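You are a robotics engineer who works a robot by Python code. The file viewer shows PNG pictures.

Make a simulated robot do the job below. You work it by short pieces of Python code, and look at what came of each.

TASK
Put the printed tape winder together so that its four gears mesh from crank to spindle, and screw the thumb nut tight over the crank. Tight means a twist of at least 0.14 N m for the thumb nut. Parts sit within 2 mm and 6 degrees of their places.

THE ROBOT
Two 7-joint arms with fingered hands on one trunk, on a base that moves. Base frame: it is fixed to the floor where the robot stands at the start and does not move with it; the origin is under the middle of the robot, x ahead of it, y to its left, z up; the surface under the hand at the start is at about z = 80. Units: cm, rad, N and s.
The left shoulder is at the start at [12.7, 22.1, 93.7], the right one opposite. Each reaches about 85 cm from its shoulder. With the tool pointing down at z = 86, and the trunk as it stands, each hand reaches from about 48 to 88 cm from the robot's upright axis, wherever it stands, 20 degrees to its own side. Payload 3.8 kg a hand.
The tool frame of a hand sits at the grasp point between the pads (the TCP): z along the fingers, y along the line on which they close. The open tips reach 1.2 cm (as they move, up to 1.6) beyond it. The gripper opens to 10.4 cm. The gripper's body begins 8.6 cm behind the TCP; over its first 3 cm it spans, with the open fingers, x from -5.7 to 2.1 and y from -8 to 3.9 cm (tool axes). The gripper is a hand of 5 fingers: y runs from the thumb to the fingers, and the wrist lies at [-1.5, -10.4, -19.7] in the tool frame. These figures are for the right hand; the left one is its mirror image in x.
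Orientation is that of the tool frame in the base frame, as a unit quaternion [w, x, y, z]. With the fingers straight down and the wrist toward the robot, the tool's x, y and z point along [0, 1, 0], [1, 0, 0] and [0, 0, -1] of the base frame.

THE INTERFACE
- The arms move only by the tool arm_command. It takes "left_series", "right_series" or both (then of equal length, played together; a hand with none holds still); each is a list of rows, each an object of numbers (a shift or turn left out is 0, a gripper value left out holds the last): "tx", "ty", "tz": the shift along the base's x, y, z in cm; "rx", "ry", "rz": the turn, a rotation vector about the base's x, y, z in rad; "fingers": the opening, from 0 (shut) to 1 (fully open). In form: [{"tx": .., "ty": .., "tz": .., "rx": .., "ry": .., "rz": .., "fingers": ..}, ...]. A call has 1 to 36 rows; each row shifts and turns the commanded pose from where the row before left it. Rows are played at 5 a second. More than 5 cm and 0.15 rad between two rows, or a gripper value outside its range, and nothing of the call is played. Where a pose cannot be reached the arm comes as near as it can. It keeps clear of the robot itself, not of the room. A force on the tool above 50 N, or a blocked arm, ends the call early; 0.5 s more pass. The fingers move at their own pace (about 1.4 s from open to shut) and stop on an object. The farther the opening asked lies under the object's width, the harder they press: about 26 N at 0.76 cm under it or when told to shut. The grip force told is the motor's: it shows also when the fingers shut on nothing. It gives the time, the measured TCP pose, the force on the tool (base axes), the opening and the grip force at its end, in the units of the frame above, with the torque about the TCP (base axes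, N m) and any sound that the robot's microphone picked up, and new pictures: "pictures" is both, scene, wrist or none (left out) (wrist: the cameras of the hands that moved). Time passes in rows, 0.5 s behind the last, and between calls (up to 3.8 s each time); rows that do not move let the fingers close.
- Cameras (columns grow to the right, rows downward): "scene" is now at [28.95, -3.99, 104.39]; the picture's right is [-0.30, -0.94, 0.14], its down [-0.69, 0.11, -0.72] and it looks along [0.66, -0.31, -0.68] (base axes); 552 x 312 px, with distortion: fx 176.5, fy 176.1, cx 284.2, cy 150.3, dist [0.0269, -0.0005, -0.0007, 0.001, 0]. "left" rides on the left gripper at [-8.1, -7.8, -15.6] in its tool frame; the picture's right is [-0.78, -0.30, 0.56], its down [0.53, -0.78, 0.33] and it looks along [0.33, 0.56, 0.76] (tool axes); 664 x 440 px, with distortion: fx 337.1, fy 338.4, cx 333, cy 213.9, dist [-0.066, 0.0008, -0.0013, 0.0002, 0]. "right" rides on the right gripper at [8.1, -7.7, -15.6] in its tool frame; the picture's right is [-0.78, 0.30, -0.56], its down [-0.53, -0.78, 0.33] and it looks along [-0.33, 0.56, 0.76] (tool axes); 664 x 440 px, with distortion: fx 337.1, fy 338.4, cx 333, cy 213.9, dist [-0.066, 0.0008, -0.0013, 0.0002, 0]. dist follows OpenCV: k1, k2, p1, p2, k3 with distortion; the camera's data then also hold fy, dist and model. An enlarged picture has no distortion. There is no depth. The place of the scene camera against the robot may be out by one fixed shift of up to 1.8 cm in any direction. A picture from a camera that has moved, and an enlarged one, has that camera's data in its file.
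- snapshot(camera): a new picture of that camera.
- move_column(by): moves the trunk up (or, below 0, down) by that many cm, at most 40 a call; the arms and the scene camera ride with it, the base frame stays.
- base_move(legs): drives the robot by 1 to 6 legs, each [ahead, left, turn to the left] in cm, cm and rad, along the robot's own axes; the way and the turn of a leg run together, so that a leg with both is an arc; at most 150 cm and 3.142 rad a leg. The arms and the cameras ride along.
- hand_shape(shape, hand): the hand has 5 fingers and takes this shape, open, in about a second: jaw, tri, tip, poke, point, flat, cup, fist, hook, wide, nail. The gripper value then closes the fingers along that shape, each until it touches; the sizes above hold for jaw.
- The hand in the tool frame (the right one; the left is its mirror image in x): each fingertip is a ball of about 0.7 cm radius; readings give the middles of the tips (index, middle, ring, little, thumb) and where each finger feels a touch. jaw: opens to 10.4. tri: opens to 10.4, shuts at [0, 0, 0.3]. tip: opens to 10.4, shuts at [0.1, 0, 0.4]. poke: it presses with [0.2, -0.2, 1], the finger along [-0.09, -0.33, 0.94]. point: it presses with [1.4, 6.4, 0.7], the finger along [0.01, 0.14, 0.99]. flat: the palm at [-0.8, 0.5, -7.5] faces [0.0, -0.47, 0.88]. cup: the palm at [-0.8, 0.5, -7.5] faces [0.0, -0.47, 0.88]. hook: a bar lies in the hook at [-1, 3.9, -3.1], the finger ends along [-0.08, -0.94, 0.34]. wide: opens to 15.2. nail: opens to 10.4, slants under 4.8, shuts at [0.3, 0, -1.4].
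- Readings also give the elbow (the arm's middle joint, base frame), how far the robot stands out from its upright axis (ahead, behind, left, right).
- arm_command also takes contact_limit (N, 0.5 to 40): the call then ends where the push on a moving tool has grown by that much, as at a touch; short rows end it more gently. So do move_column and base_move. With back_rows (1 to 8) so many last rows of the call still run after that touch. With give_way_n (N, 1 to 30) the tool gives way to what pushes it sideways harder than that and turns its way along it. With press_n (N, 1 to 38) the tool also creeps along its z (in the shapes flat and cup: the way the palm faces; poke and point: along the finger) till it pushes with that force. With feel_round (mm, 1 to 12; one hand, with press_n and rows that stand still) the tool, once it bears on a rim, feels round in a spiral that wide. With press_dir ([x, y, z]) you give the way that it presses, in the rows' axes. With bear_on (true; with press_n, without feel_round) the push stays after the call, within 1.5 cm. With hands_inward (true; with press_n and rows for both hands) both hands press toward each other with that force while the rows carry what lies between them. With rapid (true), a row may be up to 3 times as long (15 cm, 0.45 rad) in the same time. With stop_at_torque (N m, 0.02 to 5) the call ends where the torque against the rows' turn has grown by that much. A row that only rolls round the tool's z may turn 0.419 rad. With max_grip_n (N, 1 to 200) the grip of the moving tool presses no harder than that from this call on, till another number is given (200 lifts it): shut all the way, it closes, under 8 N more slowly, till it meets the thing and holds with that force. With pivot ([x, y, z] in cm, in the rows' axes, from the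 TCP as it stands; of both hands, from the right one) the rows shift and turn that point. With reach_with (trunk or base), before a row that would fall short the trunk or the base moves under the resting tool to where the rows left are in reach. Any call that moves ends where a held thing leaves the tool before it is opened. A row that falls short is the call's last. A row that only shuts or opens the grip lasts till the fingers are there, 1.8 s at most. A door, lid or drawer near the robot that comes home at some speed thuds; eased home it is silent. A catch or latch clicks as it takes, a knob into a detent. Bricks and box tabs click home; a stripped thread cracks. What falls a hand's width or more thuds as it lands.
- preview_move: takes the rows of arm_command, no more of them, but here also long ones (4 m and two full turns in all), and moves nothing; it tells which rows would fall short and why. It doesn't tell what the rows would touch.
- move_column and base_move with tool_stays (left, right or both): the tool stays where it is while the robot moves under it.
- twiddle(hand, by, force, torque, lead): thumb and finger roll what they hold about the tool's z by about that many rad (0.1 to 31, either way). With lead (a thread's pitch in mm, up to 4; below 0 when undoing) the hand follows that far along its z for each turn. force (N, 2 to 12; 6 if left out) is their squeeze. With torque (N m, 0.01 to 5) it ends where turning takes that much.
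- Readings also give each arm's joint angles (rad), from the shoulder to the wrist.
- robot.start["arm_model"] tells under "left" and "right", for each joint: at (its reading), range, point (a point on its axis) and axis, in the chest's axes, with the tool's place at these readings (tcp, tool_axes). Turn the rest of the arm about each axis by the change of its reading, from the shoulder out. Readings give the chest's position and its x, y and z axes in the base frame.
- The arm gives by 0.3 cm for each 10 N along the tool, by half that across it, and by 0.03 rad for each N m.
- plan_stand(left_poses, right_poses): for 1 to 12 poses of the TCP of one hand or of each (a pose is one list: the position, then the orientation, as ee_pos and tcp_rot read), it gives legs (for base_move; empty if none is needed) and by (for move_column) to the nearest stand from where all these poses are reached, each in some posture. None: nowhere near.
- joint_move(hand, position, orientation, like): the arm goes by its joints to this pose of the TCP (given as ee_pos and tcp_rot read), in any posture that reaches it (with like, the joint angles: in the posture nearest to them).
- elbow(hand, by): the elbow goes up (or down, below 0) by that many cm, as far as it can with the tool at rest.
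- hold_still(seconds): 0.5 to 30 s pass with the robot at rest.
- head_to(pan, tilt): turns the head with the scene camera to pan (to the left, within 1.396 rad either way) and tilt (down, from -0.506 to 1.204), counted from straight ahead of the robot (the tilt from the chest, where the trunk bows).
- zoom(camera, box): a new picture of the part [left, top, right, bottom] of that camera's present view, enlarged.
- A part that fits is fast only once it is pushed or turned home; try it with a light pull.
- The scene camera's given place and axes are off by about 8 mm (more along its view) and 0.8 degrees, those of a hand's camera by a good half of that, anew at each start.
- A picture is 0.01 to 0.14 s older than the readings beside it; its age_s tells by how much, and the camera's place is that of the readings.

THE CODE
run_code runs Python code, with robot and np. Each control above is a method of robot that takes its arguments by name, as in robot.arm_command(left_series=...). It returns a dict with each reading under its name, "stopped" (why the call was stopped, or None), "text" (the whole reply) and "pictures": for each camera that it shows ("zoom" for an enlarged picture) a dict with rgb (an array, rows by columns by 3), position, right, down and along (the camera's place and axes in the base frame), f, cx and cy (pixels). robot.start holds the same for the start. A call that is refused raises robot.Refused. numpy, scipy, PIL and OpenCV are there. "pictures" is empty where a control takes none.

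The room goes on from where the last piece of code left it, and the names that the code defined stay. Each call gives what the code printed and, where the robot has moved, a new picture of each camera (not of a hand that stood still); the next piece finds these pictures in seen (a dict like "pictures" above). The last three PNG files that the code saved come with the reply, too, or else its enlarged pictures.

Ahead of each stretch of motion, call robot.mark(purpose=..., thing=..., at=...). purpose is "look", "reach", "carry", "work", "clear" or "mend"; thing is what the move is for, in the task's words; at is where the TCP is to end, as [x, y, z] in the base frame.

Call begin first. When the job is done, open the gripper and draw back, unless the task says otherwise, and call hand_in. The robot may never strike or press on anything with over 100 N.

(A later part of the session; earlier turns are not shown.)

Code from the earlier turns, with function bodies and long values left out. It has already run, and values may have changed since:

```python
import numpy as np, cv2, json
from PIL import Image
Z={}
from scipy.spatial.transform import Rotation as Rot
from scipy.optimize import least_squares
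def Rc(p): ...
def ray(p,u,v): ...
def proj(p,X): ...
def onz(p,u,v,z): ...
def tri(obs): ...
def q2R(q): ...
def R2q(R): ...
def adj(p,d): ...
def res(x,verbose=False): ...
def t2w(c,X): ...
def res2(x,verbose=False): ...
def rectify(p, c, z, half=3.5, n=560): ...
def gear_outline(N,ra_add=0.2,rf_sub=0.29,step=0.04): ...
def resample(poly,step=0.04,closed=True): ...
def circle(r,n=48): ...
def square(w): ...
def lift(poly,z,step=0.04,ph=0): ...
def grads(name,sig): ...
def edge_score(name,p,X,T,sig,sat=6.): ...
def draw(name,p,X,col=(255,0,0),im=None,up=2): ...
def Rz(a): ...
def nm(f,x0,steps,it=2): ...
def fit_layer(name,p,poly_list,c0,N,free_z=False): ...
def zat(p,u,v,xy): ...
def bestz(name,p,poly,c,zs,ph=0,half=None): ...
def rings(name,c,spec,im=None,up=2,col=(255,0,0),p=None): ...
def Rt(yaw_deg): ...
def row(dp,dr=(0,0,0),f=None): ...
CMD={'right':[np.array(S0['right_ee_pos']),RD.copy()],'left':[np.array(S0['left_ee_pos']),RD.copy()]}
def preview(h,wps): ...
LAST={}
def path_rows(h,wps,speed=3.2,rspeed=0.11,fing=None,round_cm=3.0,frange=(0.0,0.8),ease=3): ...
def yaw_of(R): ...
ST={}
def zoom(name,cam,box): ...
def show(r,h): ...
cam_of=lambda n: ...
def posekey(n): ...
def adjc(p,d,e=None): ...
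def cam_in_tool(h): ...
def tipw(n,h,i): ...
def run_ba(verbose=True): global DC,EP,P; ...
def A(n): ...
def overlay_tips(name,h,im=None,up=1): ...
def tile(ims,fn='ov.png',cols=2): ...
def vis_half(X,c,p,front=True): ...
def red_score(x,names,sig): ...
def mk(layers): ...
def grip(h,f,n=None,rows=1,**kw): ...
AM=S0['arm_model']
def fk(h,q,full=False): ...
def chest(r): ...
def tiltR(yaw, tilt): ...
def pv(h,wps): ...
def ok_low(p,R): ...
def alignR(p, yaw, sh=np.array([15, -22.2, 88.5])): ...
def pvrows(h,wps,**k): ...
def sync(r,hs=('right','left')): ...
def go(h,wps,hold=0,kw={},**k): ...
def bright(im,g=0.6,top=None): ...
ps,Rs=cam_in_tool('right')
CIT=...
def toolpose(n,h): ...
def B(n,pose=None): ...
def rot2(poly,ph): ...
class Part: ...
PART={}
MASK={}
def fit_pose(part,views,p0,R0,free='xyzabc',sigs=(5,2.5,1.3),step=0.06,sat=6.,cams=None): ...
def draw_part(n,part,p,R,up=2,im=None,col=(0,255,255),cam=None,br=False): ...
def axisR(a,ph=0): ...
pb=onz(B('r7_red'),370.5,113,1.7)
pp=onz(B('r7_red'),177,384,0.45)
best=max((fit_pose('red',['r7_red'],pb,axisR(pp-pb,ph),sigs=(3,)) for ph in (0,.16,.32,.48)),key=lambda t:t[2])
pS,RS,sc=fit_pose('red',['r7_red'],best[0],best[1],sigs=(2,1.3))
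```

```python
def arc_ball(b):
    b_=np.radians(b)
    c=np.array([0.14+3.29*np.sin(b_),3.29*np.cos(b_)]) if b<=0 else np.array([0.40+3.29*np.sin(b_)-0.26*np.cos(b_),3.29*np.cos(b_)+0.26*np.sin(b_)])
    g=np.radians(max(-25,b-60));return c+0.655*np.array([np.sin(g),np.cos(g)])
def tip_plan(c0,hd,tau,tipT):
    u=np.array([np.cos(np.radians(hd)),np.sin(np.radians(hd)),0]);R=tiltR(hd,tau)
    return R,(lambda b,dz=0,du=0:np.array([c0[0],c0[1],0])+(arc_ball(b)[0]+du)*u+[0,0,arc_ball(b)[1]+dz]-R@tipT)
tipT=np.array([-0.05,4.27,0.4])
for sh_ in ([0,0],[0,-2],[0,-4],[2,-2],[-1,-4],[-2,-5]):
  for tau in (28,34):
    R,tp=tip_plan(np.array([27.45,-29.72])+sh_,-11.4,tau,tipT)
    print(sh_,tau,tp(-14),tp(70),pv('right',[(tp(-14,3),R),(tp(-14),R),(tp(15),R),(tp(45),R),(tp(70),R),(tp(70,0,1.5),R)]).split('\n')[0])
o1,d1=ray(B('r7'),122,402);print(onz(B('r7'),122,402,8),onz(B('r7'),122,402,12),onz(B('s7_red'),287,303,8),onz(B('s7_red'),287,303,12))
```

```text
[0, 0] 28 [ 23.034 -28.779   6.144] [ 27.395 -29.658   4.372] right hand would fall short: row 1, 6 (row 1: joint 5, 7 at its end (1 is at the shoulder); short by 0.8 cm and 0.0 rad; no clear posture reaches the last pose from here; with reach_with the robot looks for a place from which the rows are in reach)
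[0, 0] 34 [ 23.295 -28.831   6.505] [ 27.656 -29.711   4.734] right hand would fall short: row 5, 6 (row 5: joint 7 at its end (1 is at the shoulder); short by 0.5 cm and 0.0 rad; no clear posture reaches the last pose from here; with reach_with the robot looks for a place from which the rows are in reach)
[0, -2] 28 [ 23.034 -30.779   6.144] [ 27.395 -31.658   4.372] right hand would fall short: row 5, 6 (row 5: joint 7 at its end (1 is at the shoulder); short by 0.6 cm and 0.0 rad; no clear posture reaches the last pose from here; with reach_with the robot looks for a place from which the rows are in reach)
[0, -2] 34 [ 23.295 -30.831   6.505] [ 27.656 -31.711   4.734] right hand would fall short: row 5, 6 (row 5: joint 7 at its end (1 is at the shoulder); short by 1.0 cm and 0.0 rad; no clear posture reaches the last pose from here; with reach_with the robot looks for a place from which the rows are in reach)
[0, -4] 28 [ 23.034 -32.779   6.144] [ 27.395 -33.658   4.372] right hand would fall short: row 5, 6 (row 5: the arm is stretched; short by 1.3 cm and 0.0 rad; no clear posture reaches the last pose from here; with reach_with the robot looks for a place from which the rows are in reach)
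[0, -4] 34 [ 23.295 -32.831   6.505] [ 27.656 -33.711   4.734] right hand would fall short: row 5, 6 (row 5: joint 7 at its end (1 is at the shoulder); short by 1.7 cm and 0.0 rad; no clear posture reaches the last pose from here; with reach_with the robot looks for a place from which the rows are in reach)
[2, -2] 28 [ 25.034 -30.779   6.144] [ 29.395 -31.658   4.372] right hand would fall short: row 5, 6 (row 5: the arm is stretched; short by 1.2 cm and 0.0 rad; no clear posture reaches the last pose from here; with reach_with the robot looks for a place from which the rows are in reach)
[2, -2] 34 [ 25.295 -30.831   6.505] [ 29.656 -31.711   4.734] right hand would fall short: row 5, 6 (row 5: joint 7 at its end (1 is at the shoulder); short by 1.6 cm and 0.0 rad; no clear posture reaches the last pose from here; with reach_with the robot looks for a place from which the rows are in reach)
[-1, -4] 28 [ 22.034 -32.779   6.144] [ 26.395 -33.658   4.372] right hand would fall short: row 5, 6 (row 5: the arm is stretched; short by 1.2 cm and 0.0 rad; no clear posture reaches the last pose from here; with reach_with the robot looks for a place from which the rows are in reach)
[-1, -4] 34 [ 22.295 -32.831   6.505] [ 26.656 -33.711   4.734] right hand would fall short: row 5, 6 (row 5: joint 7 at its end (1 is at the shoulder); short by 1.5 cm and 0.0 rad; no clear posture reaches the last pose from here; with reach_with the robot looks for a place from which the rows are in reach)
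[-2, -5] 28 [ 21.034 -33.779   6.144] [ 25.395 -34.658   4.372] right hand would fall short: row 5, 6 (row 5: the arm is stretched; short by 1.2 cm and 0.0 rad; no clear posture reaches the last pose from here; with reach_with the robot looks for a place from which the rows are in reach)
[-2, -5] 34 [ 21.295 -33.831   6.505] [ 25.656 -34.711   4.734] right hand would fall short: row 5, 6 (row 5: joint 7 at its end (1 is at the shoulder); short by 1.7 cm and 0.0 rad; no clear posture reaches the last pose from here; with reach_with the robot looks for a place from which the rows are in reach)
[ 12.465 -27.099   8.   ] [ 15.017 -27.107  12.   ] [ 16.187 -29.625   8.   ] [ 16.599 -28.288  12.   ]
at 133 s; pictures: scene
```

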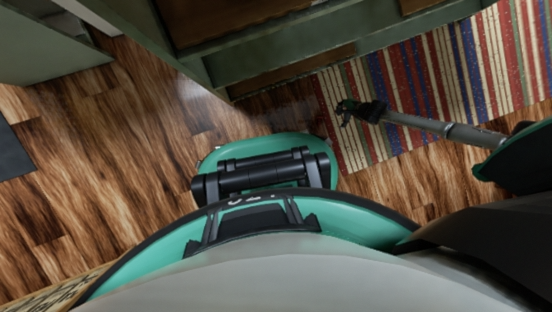

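```python
def ik(h,p,R,q0,r=None,wq=0.02,lock=None):
    cp,cR=chest(r or LAST['any']);rg=np.array(AM[h]['range']);q0=np.clip(q0,rg[:,0]+1e-4,rg[:,1]-1e-4)
    def f(q):
        a,Rq=fk(h,q);e=np.r_[(cR@a+cp-p),20*Rot.from_matrix(cR@Rq@R.T).as_rotvec(),wq*(q-q0)]
        return e if lock is None else np.r_[e,10*(q[lock[0]]-lock[1])]
    s=least_squares(f,q0,bounds=(rg[:,0],rg[:,1]),max_nfev=200);a,Rq,pts=fk(h,s.x,True)
    return s.x,np.linalg.norm(s.fun[:6]),cR@pts[3]+cp
R,tp=tip_plan(np.array([27.45,-29.72]),-11.4,28,tipT)
for br in ((-2.0,0.4,-2.0),(1.0,-0.4,1.0),(2,0.4,0),(-1,-0.4,2.5)):
  print(br)
  for q3 in (-2.0,-1.5,-1.0,-0.5,0,0.5,1.0):
    q=np.array([0.5,0.3,q3,0.8,*br]);o=[]
    for pt in (tp(-14,3),tp(-14),tp(70)):
        q,e,el=ik('right',pt,R,q,lock=(2,q3));o.append((np.round(q,2),round(e,2),np.round(el)))
    print('  ',o[0][0],o[0][1],o[0][2],'|',o[1][0],o[1][1],'|',o[2][0],o[2][1])
```

```text
(-2.0, 0.4, -2.0)
   [ 0.92  0.64 -1.97  1.   -2.86  0.34 -1.32] 2.13 [ 24. -37.  63.] | [ 0.85  0.49 -1.98  0.71 -2.86  0.21 -1.29] 1.82 | [ 0.79  0.28 -2.    0.28 -1.1  -0.01 -3.  ] 0.17
   [ 0.66  0.69 -1.48  1.01 -2.86  0.34 -1.71] 1.52 [ 18. -38.  63.] | [ 0.66  0.53 -1.49  0.73 -2.86  0.22 -1.72] 1.19 | [ 0.72  0.34 -1.5   0.36 -2.46  0.08 -2.13] 0.0
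   [ 0.4   0.63 -0.99  1.02 -2.86  0.37 -2.1 ] 0.96 [ 13. -37.  62.] | [ 0.46  0.49 -0.99  0.76 -2.86  0.25 -2.15] 0.6 | [ 0.63  0.31 -1.    0.36 -2.36  0.13 -2.7 ] 0.0
   [ 0.19  0.46 -0.5   1.04 -2.86  0.41 -2.55] 0.47 [  9. -34.  61.] | [ 0.3   0.36 -0.5   0.79 -2.86  0.3  -2.62] 0.12 | [ 0.54  0.25 -0.5   0.4  -2.54  0.2  -3.  ] 0.12
   [ 0.1   0.22 -0.07  1.06 -2.86  0.47 -3.  ] 0.39 [  6. -28.  60.] | [ 0.23  0.2  -0.1   0.81 -2.86  0.35 -3.  ] 0.53 | [ 0.45  0.18 -0.14  0.53 -2.86  0.28 -3.  ] 1.07
   [ 0.08  0.18  0.02  1.09 -2.86  0.49 -3.  ] 2.19 [  5. -27.  60.] | [ 0.19  0.17 -0.01  0.87 -2.86  0.38 -3.  ] 2.46 | [ 0.38  0.16 -0.03  0.63 -2.86  0.33 -3.  ] 2.86
   [ 0.06  0.13  0.1   1.12 -2.86  0.52 -3.  ] 3.99 [  5. -26.  60.] | [ 0.17  0.13  0.08  0.9  -2.86  0.41 -3.  ] 4.33 | [ 0.35  0.14  0.07  0.69 -2.86  0.36 -3.  ] 4.75
(1.0, -0.4, 1.0)
   [ 0.9   0.67 -2.    1.06 -0.14 -0.4   2.23] 0.0 [ 23. -38.  63.] | [ 0.84  0.52 -2.    0.79 -0.22 -0.29  2.35] 0.0 | [ 0.81  0.32 -2.    0.36 -0.15 -0.05  2.33] 0.0
   [ 0.63  0.7  -1.5   1.06 -0.03 -0.38  1.74] 0.0 [ 18. -39.  63.] | [ 0.64  0.55 -1.5   0.79 -0.07 -0.27  1.78] 0.0 | [ 0.72  0.34 -1.5   0.36  0.68 -0.08  1.02] 0.0
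   [ 0.38  0.64 -1.    1.06  0.09 -0.39  1.24] 0.0 [ 13. -38.  62.] | [ 0.44  0.5  -1.    0.79  0.11 -0.27  1.17] 0.0 | [ 0.63  0.31 -1.    0.36  0.78 -0.13  0.44] 0.0
   [ 0.18  0.45 -0.5   1.06  0.19 -0.42  0.67] 0.0 [  8. -34.  61.] | [ 0.3   0.36 -0.5   0.79  0.25 -0.3   0.56] 0.0 | [ 0.56  0.24 -0.5   0.36  0.68 -0.19  0.06] 0.0
   [ 0.1   0.17 -0.    1.06  0.24 -0.48  0.08] 0.0 [  6. -27.  60.] | [ 0.24  0.15 -0.    0.79  0.3  -0.36 -0.02] 0.0 | [ 0.54  0.15 -0.    0.36  0.51 -0.24 -0.28] 0.0
   [ 0.18 -0.13  0.5   1.06  0.21 -0.54 -0.48] 0.0 [  8. -20.  59.] | [ 0.3  -0.06  0.5   0.79  0.26 -0.41 -0.53] 0.0 | [ 0.56  0.05  0.5   0.36  0.31 -0.27 -0.59] 0.0
   [ 0.38 -0.34  1.    1.06  0.13 -0.59 -0.95] 0.0 [ 12. -15.  59.] | [ 0.44 -0.22  1.    0.79  0.18 -0.45 -0.97] 0.0 | [ 0.63 -0.02  1.    0.36  0.1  -0.29 -0.89] 0.0
(2, 0.4, 0)
   [ 0.88  0.67 -2.01  1.05  2.86  0.39 -0.77] 0.73 [ 22. -38.  63.] | [ 0.83  0.52 -2.    0.79  2.86  0.29 -0.73] 0.24 | [ 0.81  0.31 -2.    0.34  2.86  0.04 -0.69] 0.07
   [ 0.61  0.71 -1.51  1.05  2.86  0.37 -1.15] 1.24 [ 17. -39.  63.] | [ 0.62  0.55 -1.51  0.78  2.86  0.25 -1.15] 0.75 | [ 0.73  0.16 -1.5   0.03  2.66 -0.11 -0.96] 0.04
   [ 0.38  0.64 -1.    1.06  0.09 -0.39  1.24] 0.0 [ 13. -38.  62.] | [ 0.44  0.5  -1.    0.79  0.11 -0.27  1.17] 0.0 | [ 0.63  0.31 -1.    0.36  0.78 -0.13  0.44] 0.0
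   [ 0.18  0.45 -0.5   1.06  0.19 -0.42  0.67] 0.0 [  8. -34.  61.] | [ 0.3   0.36 -0.5   0.79  0.25 -0.3   0.56] 0.0 | [ 0.56  0.24 -0.5   0.36  0.68 -0.19  0.06] 0.0
   [ 0.1   0.17 -0.    1.06  0.24 -0.48  0.08] 0.0 [  6. -27.  60.] | [ 0.24  0.15 -0.    0.79  0.3  -0.36 -0.02] 0.0 | [ 0.54  0.15 -0.    0.36  0.51 -0.24 -0.28] 0.0
   [ 0.18 -0.13  0.5   1.06  0.21 -0.54 -0.48] 0.0 [  8. -20.  59.] | [ 0.3  -0.06  0.5   0.79  0.26 -0.41 -0.53] 0.0 | [ 0.56  0.05  0.5   0.36  0.31 -0.27 -0.59] 0.0
   [ 0.38 -0.34  1.    1.06  0.13 -0.59 -0.95] 0.0 [ 12. -15.  59.] | [ 0.44 -0.22  1.    0.79  0.18 -0.45 -0.97] 0.0 | [ 0.63 -0.02  1.    0.36  0.1  -0.29 -0.89] 0.0
(-1, -0.4, 2.5)
   [ 0.9   0.67 -2.    1.06 -0.14 -0.4   2.23] 0.0 [ 23. -38.  63.] | [ 0.84  0.52 -2.    0.79 -0.22 -0.29  2.35] 0.0 | [ 0.81  0.32 -2.    0.36 -0.15 -0.05  2.33] 0.0
   [ 0.63  0.7  -1.5   1.06 -0.03 -0.38  1.74] 0.0 [ 18. -39.  63.] | [ 0.64  0.55 -1.5   0.79 -0.07 -0.27  1.78] 0.0 | [ 0.72  0.34 -1.5   0.36  0.68 -0.08  1.02] 0.0
   [ 0.38  0.64 -1.    1.06  0.09 -0.39  1.24] 0.0 [ 13. -38.  62.] | [ 0.44  0.5  -1.    0.79  0.11 -0.27  1.17] 0.0 | [ 0.63  0.31 -1.    0.36  0.78 -0.13  0.44] 0.0
   [ 0.18  0.45 -0.5   1.06  0.19 -0.42  0.67] 0.0 [  8. -34.  61.] | [ 0.3   0.36 -0.5   0.79  0.25 -0.3   0.56] 0.0 | [ 0.56  0.24 -0.5   0.36  0.68 -0.19  0.06] 0.0
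   [ 0.12  0.15  0.07  1.02 -2.76  0.47  3.  ] 0.94 [  6. -27.  59.] | [ 0.25  0.15  0.02  0.77 -2.74  0.35  3.  ] 0.45 | [ 0.54  0.15 -0.    0.36 -2.63  0.24  2.86] 0.0
   [ 0.17 -0.12  0.5   1.05 -2.86  0.54  2.61] 0.48 [  7. -20.  59.] | [ 0.3  -0.06  0.5   0.79 -2.86  0.41  2.6 ] 0.08 | [ 0.56  0.05  0.5   0.36 -2.83  0.27  2.55] 0.0
   [ 0.35 -0.32  0.98  1.05 -2.86  0.58  2.1 ] 1.08 [ 11. -15.  59.] | [ 0.43 -0.21  0.99  0.78 -2.86  0.45  2.09] 0.61 | [ 0.72  0.13  1.    0.03 -2.86  0.14  2.06] 0.16
at 133 s; pictures: none, as the robot has not moved
```

```python
R,tp=tip_plan(np.array([27.45,-29.72]),-11.4,28,tipT)
ptar=np.array([24.5,-31.5,12.5])
qt,e,el=ik('right',ptar,R,np.array([0.2,0.5,-0.6,1.1,0.18,-0.42,0.8]),lock=(2,-0.6));print(qt,e,el)
q0=np.array(LAST['any']['right_joint angles']);cp,cR=chest(LAST['any'])
for s in np.linspace(0,1,9):
    a,Rq=fk('right',q0+(qt-q0)*s);a=cR@a+cp;Rq=cR@Rq;print(np.round(a,1),np.round(a+Rq@CIT['right'][0],1))
robot.mark(purpose='mend',thing='red spindle gear',at=[float(v) for v in ptar])
try:
    r=robot.joint_move(hand='right',position=[float(v) for v in ptar],orientation=[float(v) for v in R2q(R)],like=[float(v) for v in qt])
    CMD['right']=[ptar,R] if not r['stopped'] else [np.array(r['right_ee_pos']),q2R(r['right_tcp_rot'])];show(r,'right')
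    print(pv('right',[(tp(-14,3),R),(tp(-14),R),(tp(15),R),(tp(45),R),(tp(70),R),(tp(70,0,1.0),R)]))
except robot.Refused as ex: print('refused',ex)
```

```text
[ 0.166  0.645 -0.6    1.238  0.279 -0.481  0.786] 8.251063741649416e-06 [  8.704 -38.392  63.342]
[ 25. -35.  14.] [ 27.  -27.1  31.3]
[ 27.4 -28.7  14.9] [ 33.1 -29.1  33.2]
[ 32.  -25.8  16.7] [ 35.6 -34.8  33.2]
[ 36.5 -26.9  17.9] [ 33.  -40.3  31.1]
[ 38.5 -30.5  17.9] [ 27.  -41.8  28.2]
[ 37.2 -34.4  16.5] [ 21.1 -38.2  26.2]
[ 33.2 -36.2  14.6] [ 18.8 -31.4  26.3]
[ 28.4 -35.1  13. ] [ 21.2 -25.5  27.9]
[ 24.5 -31.5  12.5] [ 26.5 -23.6  29.8]
t 137.2 stopped None | pos [24.46, -31.58, 12.42] cmd [ 24.5 -31.5  12.5] yaw -11.4/-11.4 z [-0.458  0.091 -0.884] F [0.1, -0.3, -0.3] T [-0.02, 0.0, 0.01] w 7.29 grip 0.1
   tips [[0.72, 4.19, 0.42], [-0.97, 4.33, 0.41], [-2.48, -0.65, -5.43], [-3.57, -0.94, -6.18], [0.02, -4.41, 0.24]] q [0.148, 0.62, -0.552, 1.236, 0.279, -0.485, 0.737] {}
every row is in reach
right fingertips at the last pose, as now bent (base frame): [[32.1, -29.8, 2.0], [31.8, -31.5, 1.9], [29.8, -32.7, 9.5], [29.7, -33.8, 10.3], [24.4, -29.1, 6.2]]
at 137 s; pictures: scene, right
```

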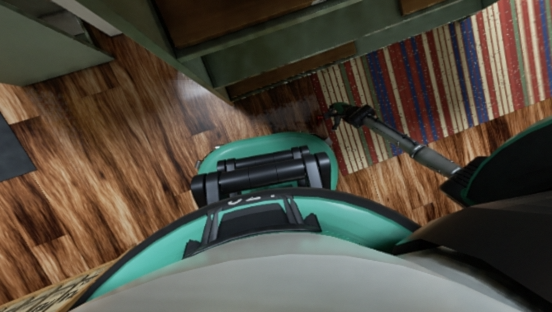

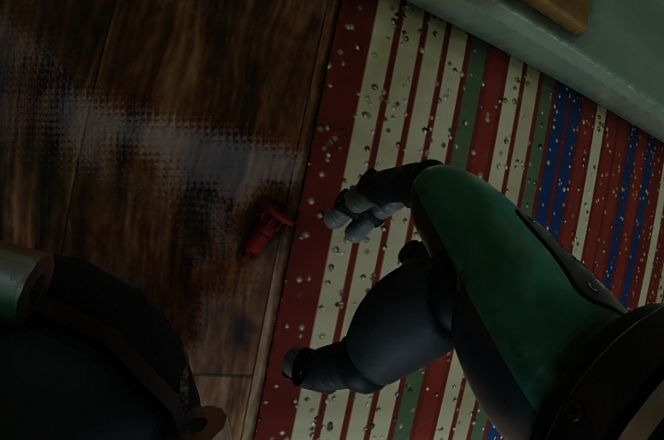

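```python
def keep(name,cam): Z[name]=seen[cam];ST[name]=LAST['any']
def triB(obs):
    A_=np.zeros((3,3));b=np.zeros(3);rs=[]
    for n,u,v in obs:
        o,d=ray(B(n),u,v);M=np.eye(3)-np.outer(d,d);A_+=M;b+=M@o;rs.append((o,M))
    X=np.linalg.solve(A_,b); return X,[round(float(np.linalg.norm(M@(X-o))),2) for o,M in rs]
keep('r8','right');zoom('r8_red','right',[222,190,382,275]);Z['r8_red']['rgb']=bright(Z['r8_red']['rgb'],0.8)
print('roller',triB([('r7',120,401),('r8',200,421)]))
p8,R8,sc=fit_pose('red',['r8_red'],pS,RS,sigs=(6,3,1.3));print(p8,R8[:,2],sc)
p8b,R8b,sc=fit_pose('red',['r8_red','r7_red'],pS,RS,sigs=(3,1.3));print(p8b,R8b[:,2],sc)
def tips_on(n,h,im,up,rad=0.7):
    cam=B(n);p,R=toolpose(n,h)
    for t in ST[n][h+'_fingertips']:
        t=R@np.array(t)+p;uv=(proj(cam,t)[0]+.5)*up;rr=rad*up*cam['f']/((t-cam['position'])@cam['along'])
        if np.abs(uv).max()<5000 and 0<rr<2000: cv2.circle(im,(int(uv[0]),int(uv[1])),int(rr),(255,255,0),1)
    return im
Image.fromarray(tips_on('r8_red','right',draw_part('r8_red','red',p8,R8),2)).save('ov.png')
im=bright(Z['r8']['rgb'])
for b,dz in ((-14,4),(-14,2),(-14,0)):
    for tt in ([0,-4.41,0.24],[0,-4.9,-2],[0,-5,-5]):
        X=tp(b,dz)+R@tt;uv=proj(B('r8'),X)[0];cv2.circle(im,(int(uv[0]),int(uv[1])),int(0.9*337/np.linalg.norm(X-B('r8')['position'])),(255,255,0),1);print(np.round(X,1),end='')
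Image.fromarray(im).save('ov2.png')
```

```text
roller (array([ 17.124, -27.024,  14.964]), [0.16, 0.16])
[ 27.565 -29.653   1.963] [-0.952  0.197 -0.234] 0.6115883370554712
[ 27.434 -29.718   1.574] [-0.95   0.195 -0.242] 0.5001607074220593
[ 19.1 -28.   12. ][ 19.7 -28.1  14.2][ 21.  -28.4  16.9][ 19.1 -28.   10. ][ 19.7 -28.1  12.2][ 21.  -28.4  14.9][ 19.1 -28.    8. ][ 19.7 -28.1  10.2][ 21.  -28.4  12.9]
at 137 s; pictures: r8_red.png, ov.png, ov2.png
```

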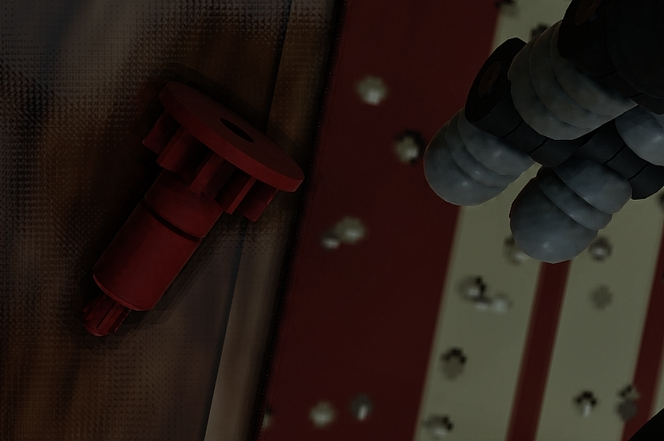

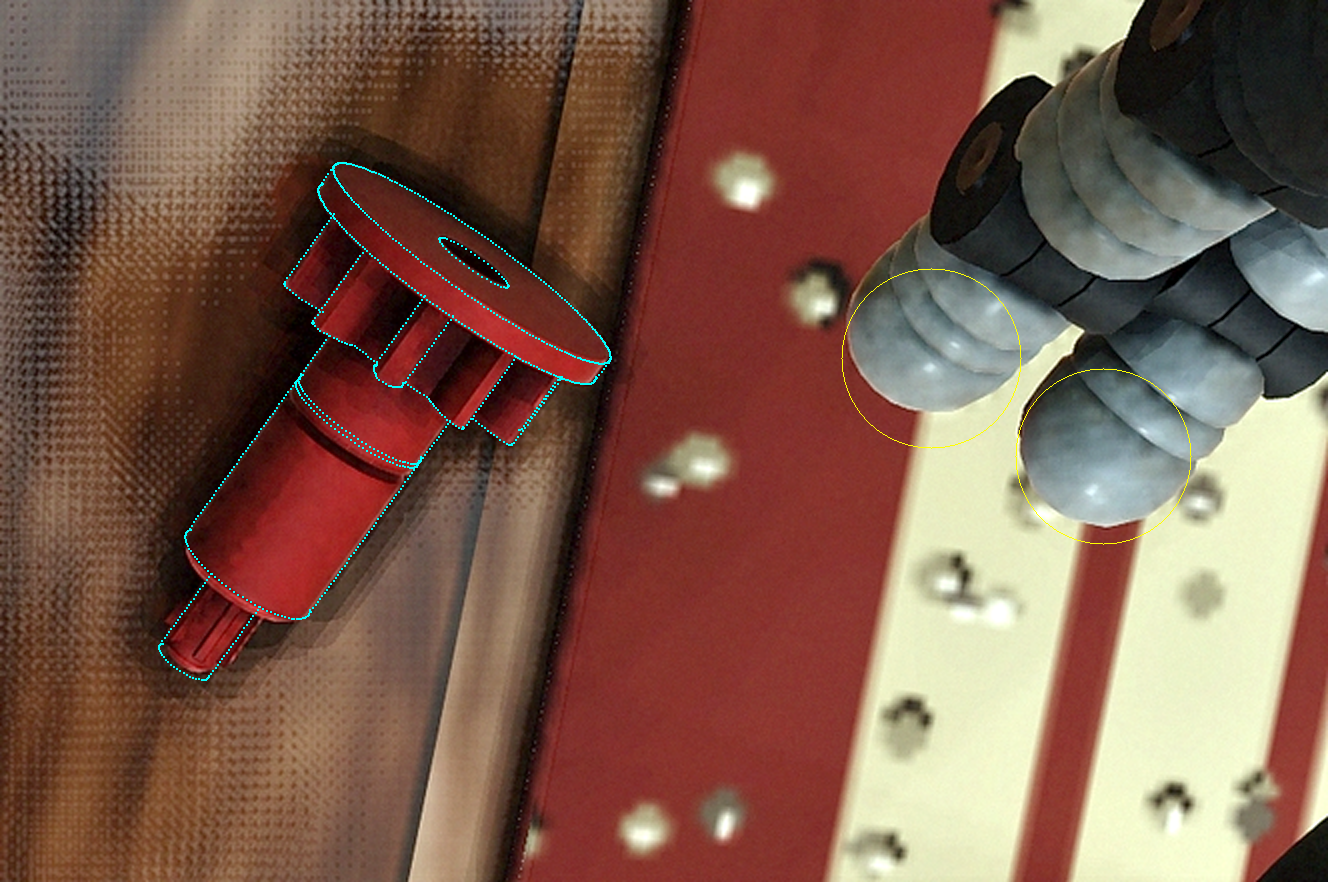

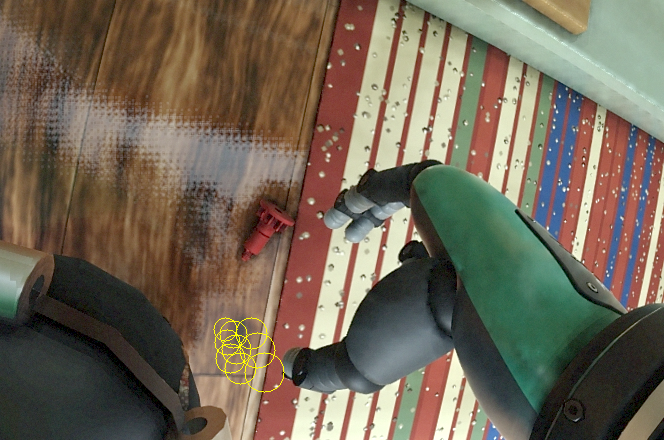

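```python
tipT=np.array([-0.08,4.36,0.4])
R,tp=tip_plan(np.array([27.52,-29.68]),-11.6,28,tipT)
robot.mark(purpose='mend',thing='red spindle gear',at=[float(v) for v in tp(70)])
r=go('right',[(tp(-14,2.5),R),(tp(-14,0.7),R)],speed=1.6,hold=2)
zoom('r9_red','right',[270,180,400,295]);Z['r9_red']['rgb']=bright(Z['r9_red']['rgb'],0.8)
p9,R9,sc=fit_pose('red',['r9_red'],p8,R8,sigs=(8,4,2,1.3));print(p9,R9[:,2],sc,toolpose('r9_red','right')[0])
Image.fromarray(tips_on('r9_red','right',draw_part('r9_red','red',p9,R9),2)).save('ov.png')
zoom('s9_red','scene',[305,98,345,130]);Image.fromarray(tips_on('s9_red','right',draw_part('s9_red','red',p9,R9,br=True),2)).save('ov2.png')
```

```text
t 139.2 stopped None | pos [23.08, -28.73, 6.8] cmd [ 23.035 -28.678   6.886] yaw -11.4/-11.6 z [-0.461  0.091 -0.883] F [0.7, 0.3, 0.7] T [-0.03, 0.01, 0.0] w 7.29 grip 0.0
   tips [[0.72, 4.19, 0.42], [-0.97, 4.33, 0.41], [-2.48, -0.65, -5.43], [-3.57, -0.94, -6.18], [0.02, -4.41, 0.24]] q [0.29, 0.414, -0.59, 0.86, 0.201, -0.325, 0.705] {'left_mean force': [-0.08, 0.07, 0.16], 'right_mean force': [-0.26, 0.12, 0.13]}
[ 27.542 -29.503   2.241] [-0.954  0.202 -0.224] 0.47857496416016 [ 23.058 -28.691   6.814]
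at 139 s; pictures: scene, right, ov.png, s9_red.png, ov2.png
```

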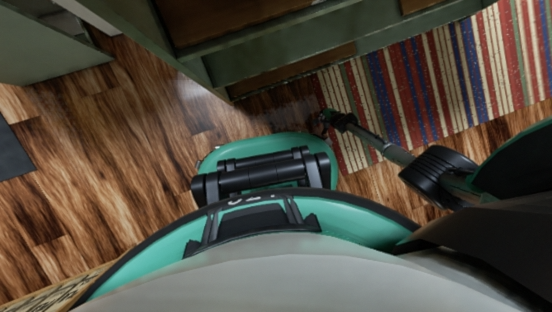

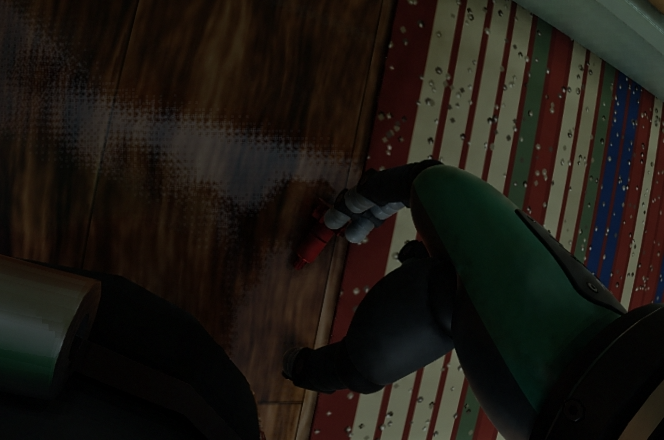

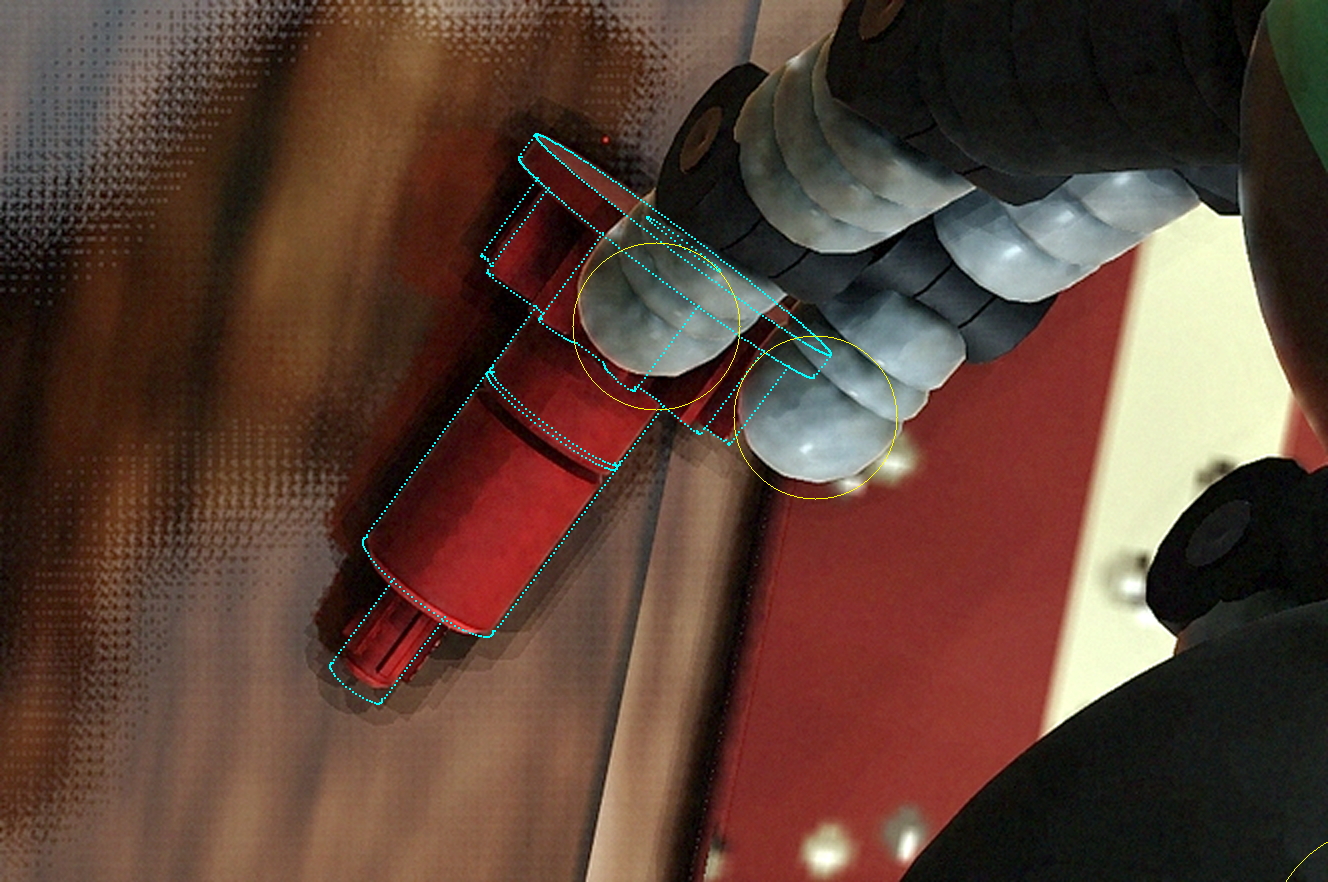

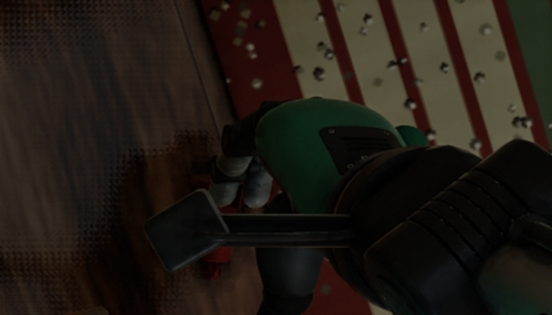

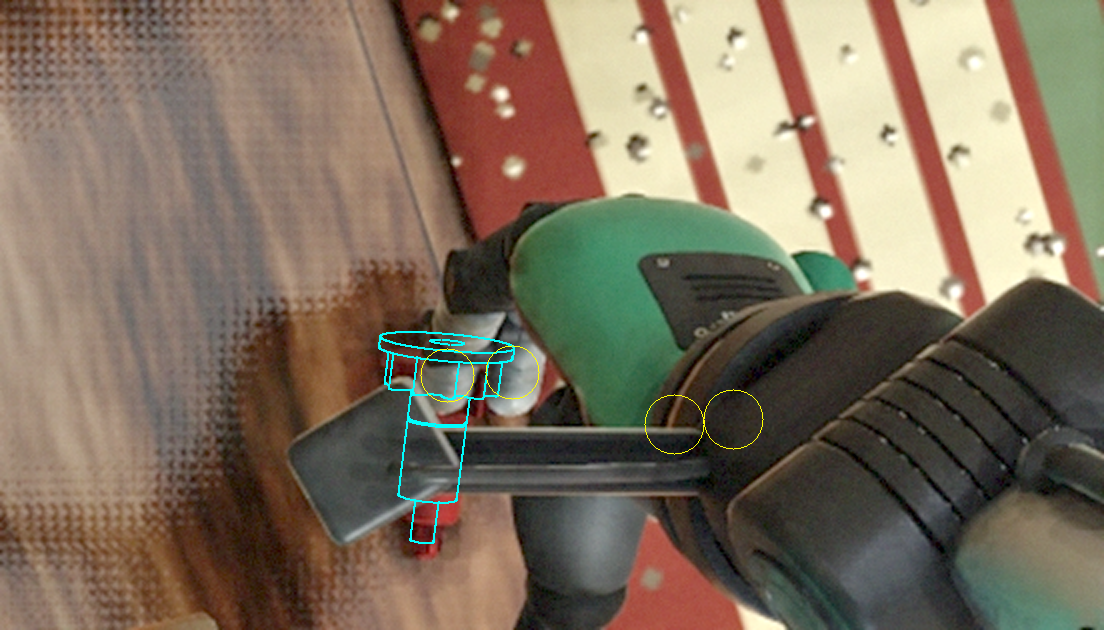

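```python
def creep(h,d,n,hold=0,**kw):
    d=np.array(d,float);rows=[row(d/n)]*n+[row([0,0,0])]*hold
    r=robot.arm_command(**{h+'_series':rows},**kw)
    if r['stopped']: sync(r,(h,))
    else: CMD[h][0]=CMD[h][0]+d
    show(r,h);return r
r=creep('right',[0,0,-0.8],8,hold=3,contact_limit=1.5)
zoom('r10_red','right',[270,180,400,295]);Z['r10_red']['rgb']=bright(Z['r10_red']['rgb'],0.8)
Image.fromarray(tips_on('r10_red','right',draw_part('r10_red','red',np.array([27.52,-29.68,1.72]),R8),2)).save('ov.png')
```

```text
t 141.6 stopped stopped in row 9 (right hand): the force on the tool changed by as much as was asked; the commanded pose now lies on the row's line, as far along as the tool got | pos [23.04, -28.85, 6.09] cmd [ 23.04 -28.85   6.09] yaw -11.4/-11.4 z [-0.458  0.091 -0.884] F [0.1, -0.3, 1.5] T [-0.01, -0.04, -0.02] w 7.25 grip 0.0
   tips [[0.84, 4.34, 0.34], [-0.81, 4.29, 0.4], [-2.48, -0.65, -5.43], [-3.57, -0.94, -6.18], [0.02, -4.41, 0.24]] q [0.318, 0.394, -0.602, 0.796, 0.213, -0.291, 0.691] {'right_touch': [None, [-0.36, 4.94, 0.7], None, None, None]}
at 142 s; pictures: scene, right, r10_red.png, ov.png
```

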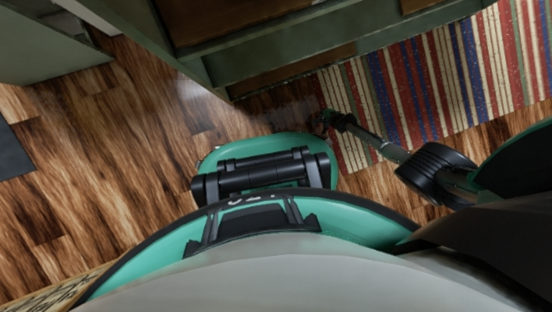

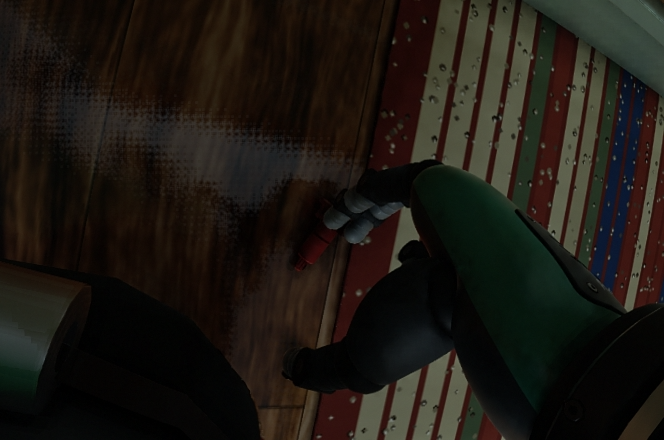

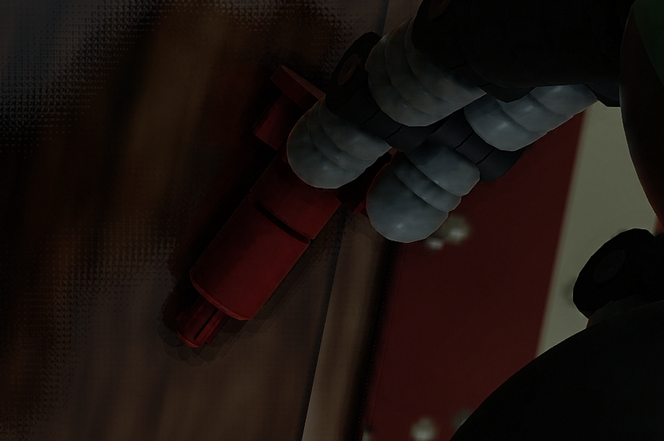

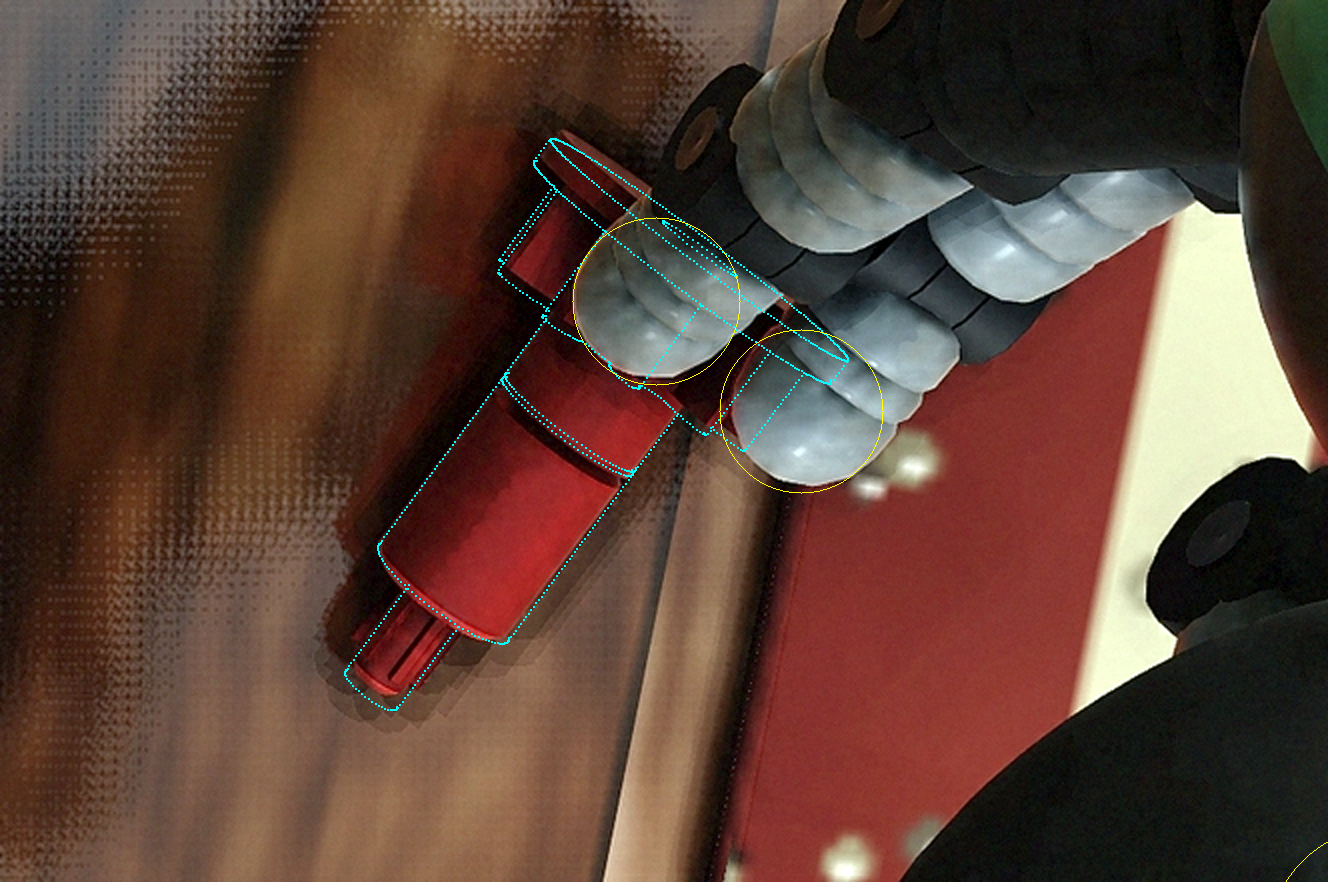

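```python
r=robot.hold_still(seconds=0.8);show(r,'right')
```

```text
t 142.4 stopped None | pos [23.05, -28.89, 6.11] cmd [ 23.04 -28.85   6.09] yaw -11.4/-11.4 z [-0.456  0.088 -0.885] F [-0.6, -0.3, 1.3] T [-0.05, -0.08, -0.01] w 7.26 grip 0.0
   tips [[0.78, 4.32, 0.44], [-0.8, 4.25, 0.45], [-2.48, -0.65, -5.43], [-3.57, -0.94, -6.18], [0.02, -4.41, 0.24]] q [0.316, 0.394, -0.6, 0.798, 0.209, -0.293, 0.695] {'left_mean force': [0.1, 0.37, 0.32], 'right_mean force': [-0.37, -0.16, 2.09], 'right_touch': [None, [-0.4, 4.91, 0.69], None, None, None]}
at 143 s; pictures: scene
```

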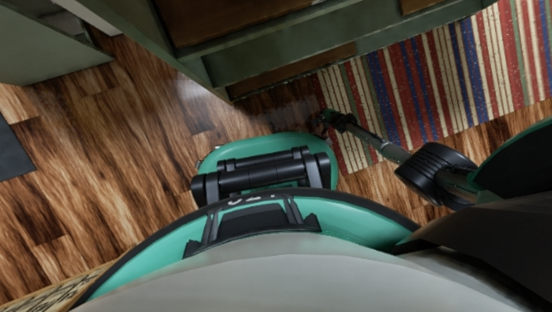

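```python
bs=np.r_[-14,-12,np.linspace(-8,68,19)];pts=np.array([tp(b) for b in bs]+[tp(70,0.0,0.15)])
rows=[row(d) for d in np.diff(pts,axis=0)]
r=robot.arm_command(right_series=rows,press_n=1.5,press_dir=[0,0,-1]);sync(r,('right',));show(r,'right');print(r['text'][:300])
zoom('r11_red','right',[260,170,420,320]);Z['r11_red']['rgb']=bright(Z['r11_red']['rgb'],0.8);Image.fromarray(Z['r11_red']['rgb']).save('ov.png')
```

```text
t 147.5 stopped None | pos [27.56, -29.67, 4.43] cmd [ 27.56 -29.67   4.43] yaw -11.4/-11.4 z [-0.459  0.088 -0.884] F [0.6, 0.2, 0.0] T [0.01, 0.01, -0.02] w 7.28 grip 0.1
   tips [[0.78, 4.32, 0.44], [-0.8, 4.35, 0.41], [-2.48, -0.65, -5.43], [-3.57, -0.94, -6.18], [0.02, -4.41, 0.24]] q [0.621, 0.29, -0.901, 0.342, 0.812, -0.14, 0.314] {}
clock: 147.5
left_ee_pos: [55.15, 9.15, 98.32]
left_tcp_rot: [-0.001, 0.707, 0.707, 0.001]
left_wrist_force: [0.2, 1.5, -0.4]
left_ft_torque: [0.0, 0.03, 0.0]
left_gripper_width: 10.4
left_grip_force: 0.0
left_shape: jaw
left_fingertips: [[-0.54, 5.75, 0.3], [1.06, 5.83, 0.42], [2.8, 6.0, 0.01], [4.
at 147 s; pictures: scene, right, r11_red.png, ov.png
```

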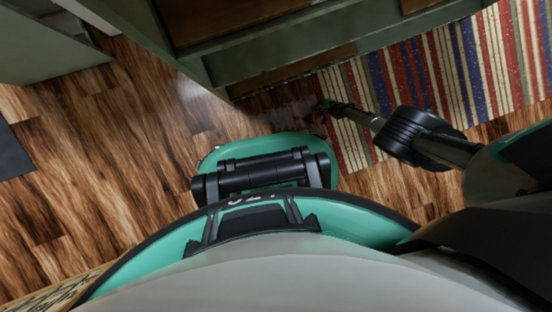

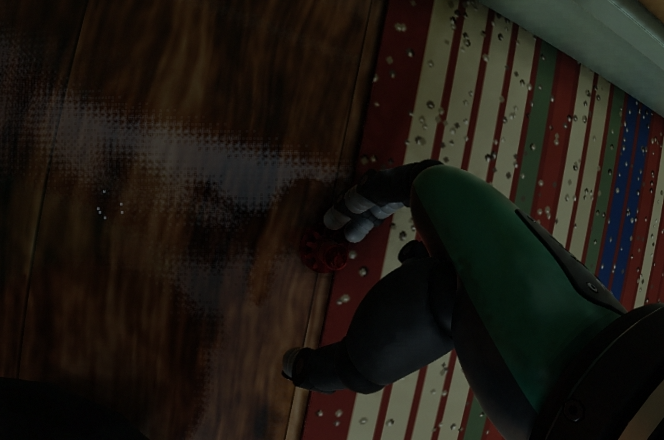

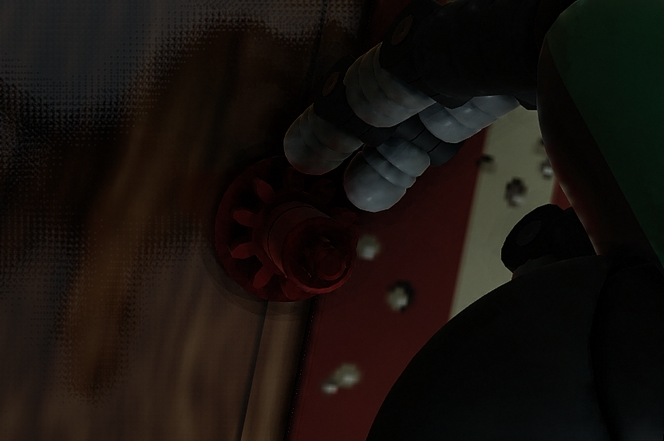

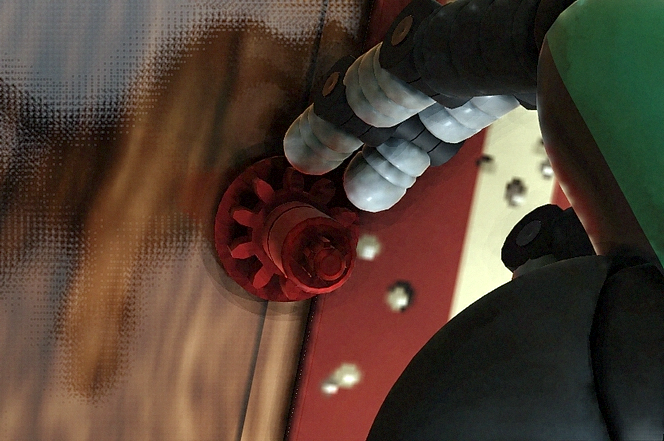

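```python
def zoomb(name,cam,box,g=0.7):
    zoom(name,cam,box);Z[name]['rgb']=bright(Z[name]['rgb'],g);return Z[name]
zoomb('r11b','right',[290,220,366,286],0.6)
def redmask(n,dil=9):
    im=cv2.GaussianBlur(Z[n]['rgb'],(0,0),2).astype(float);g=(im[...,0]<1.35*im[...,1])&(im[...,2]>0.8*im[...,0])
    return ~cv2.dilate(g.astype(np.uint8),np.ones((dil,dil),np.uint8)).astype(bool)
c=onz(B('r11_red'),287,229,0.2);top=onz(B('r11_red'),332,263,5.15);print(c,top)
res_=[fit_pose('red',['r11b'],[c[0],c[1],0.0],axisR(top-c,ph),free='xyabc',sigs=(6,3)) for ph in (0,.16,.32,.48)]
b=max(res_,key=lambda t:t[2]);p11,R11,sc=fit_pose('red',['r11b'],b[0],b[1],sigs=(2,1.5));print(p11,R11[:,2],sc)
Image.fromarray(tips_on('r11b','right',draw_part('r11b','red',p11,R11),2)).save('ov.png')
Image.fromarray(cv2.resize(Z['r11b']['rgb'],None,fx=2,fy=2,interpolation=cv2.INTER_CUBIC)).save('ov2.png')
```

```text
[ 29.299 -30.477   0.2  ] [ 29.188 -29.601   5.15 ]
[ 29.328 -30.353   0.416] [-0.03   0.177  0.984] 0.6093476944377046
at 147 s; pictures: r11b.png, ov.png, ov2.png
```

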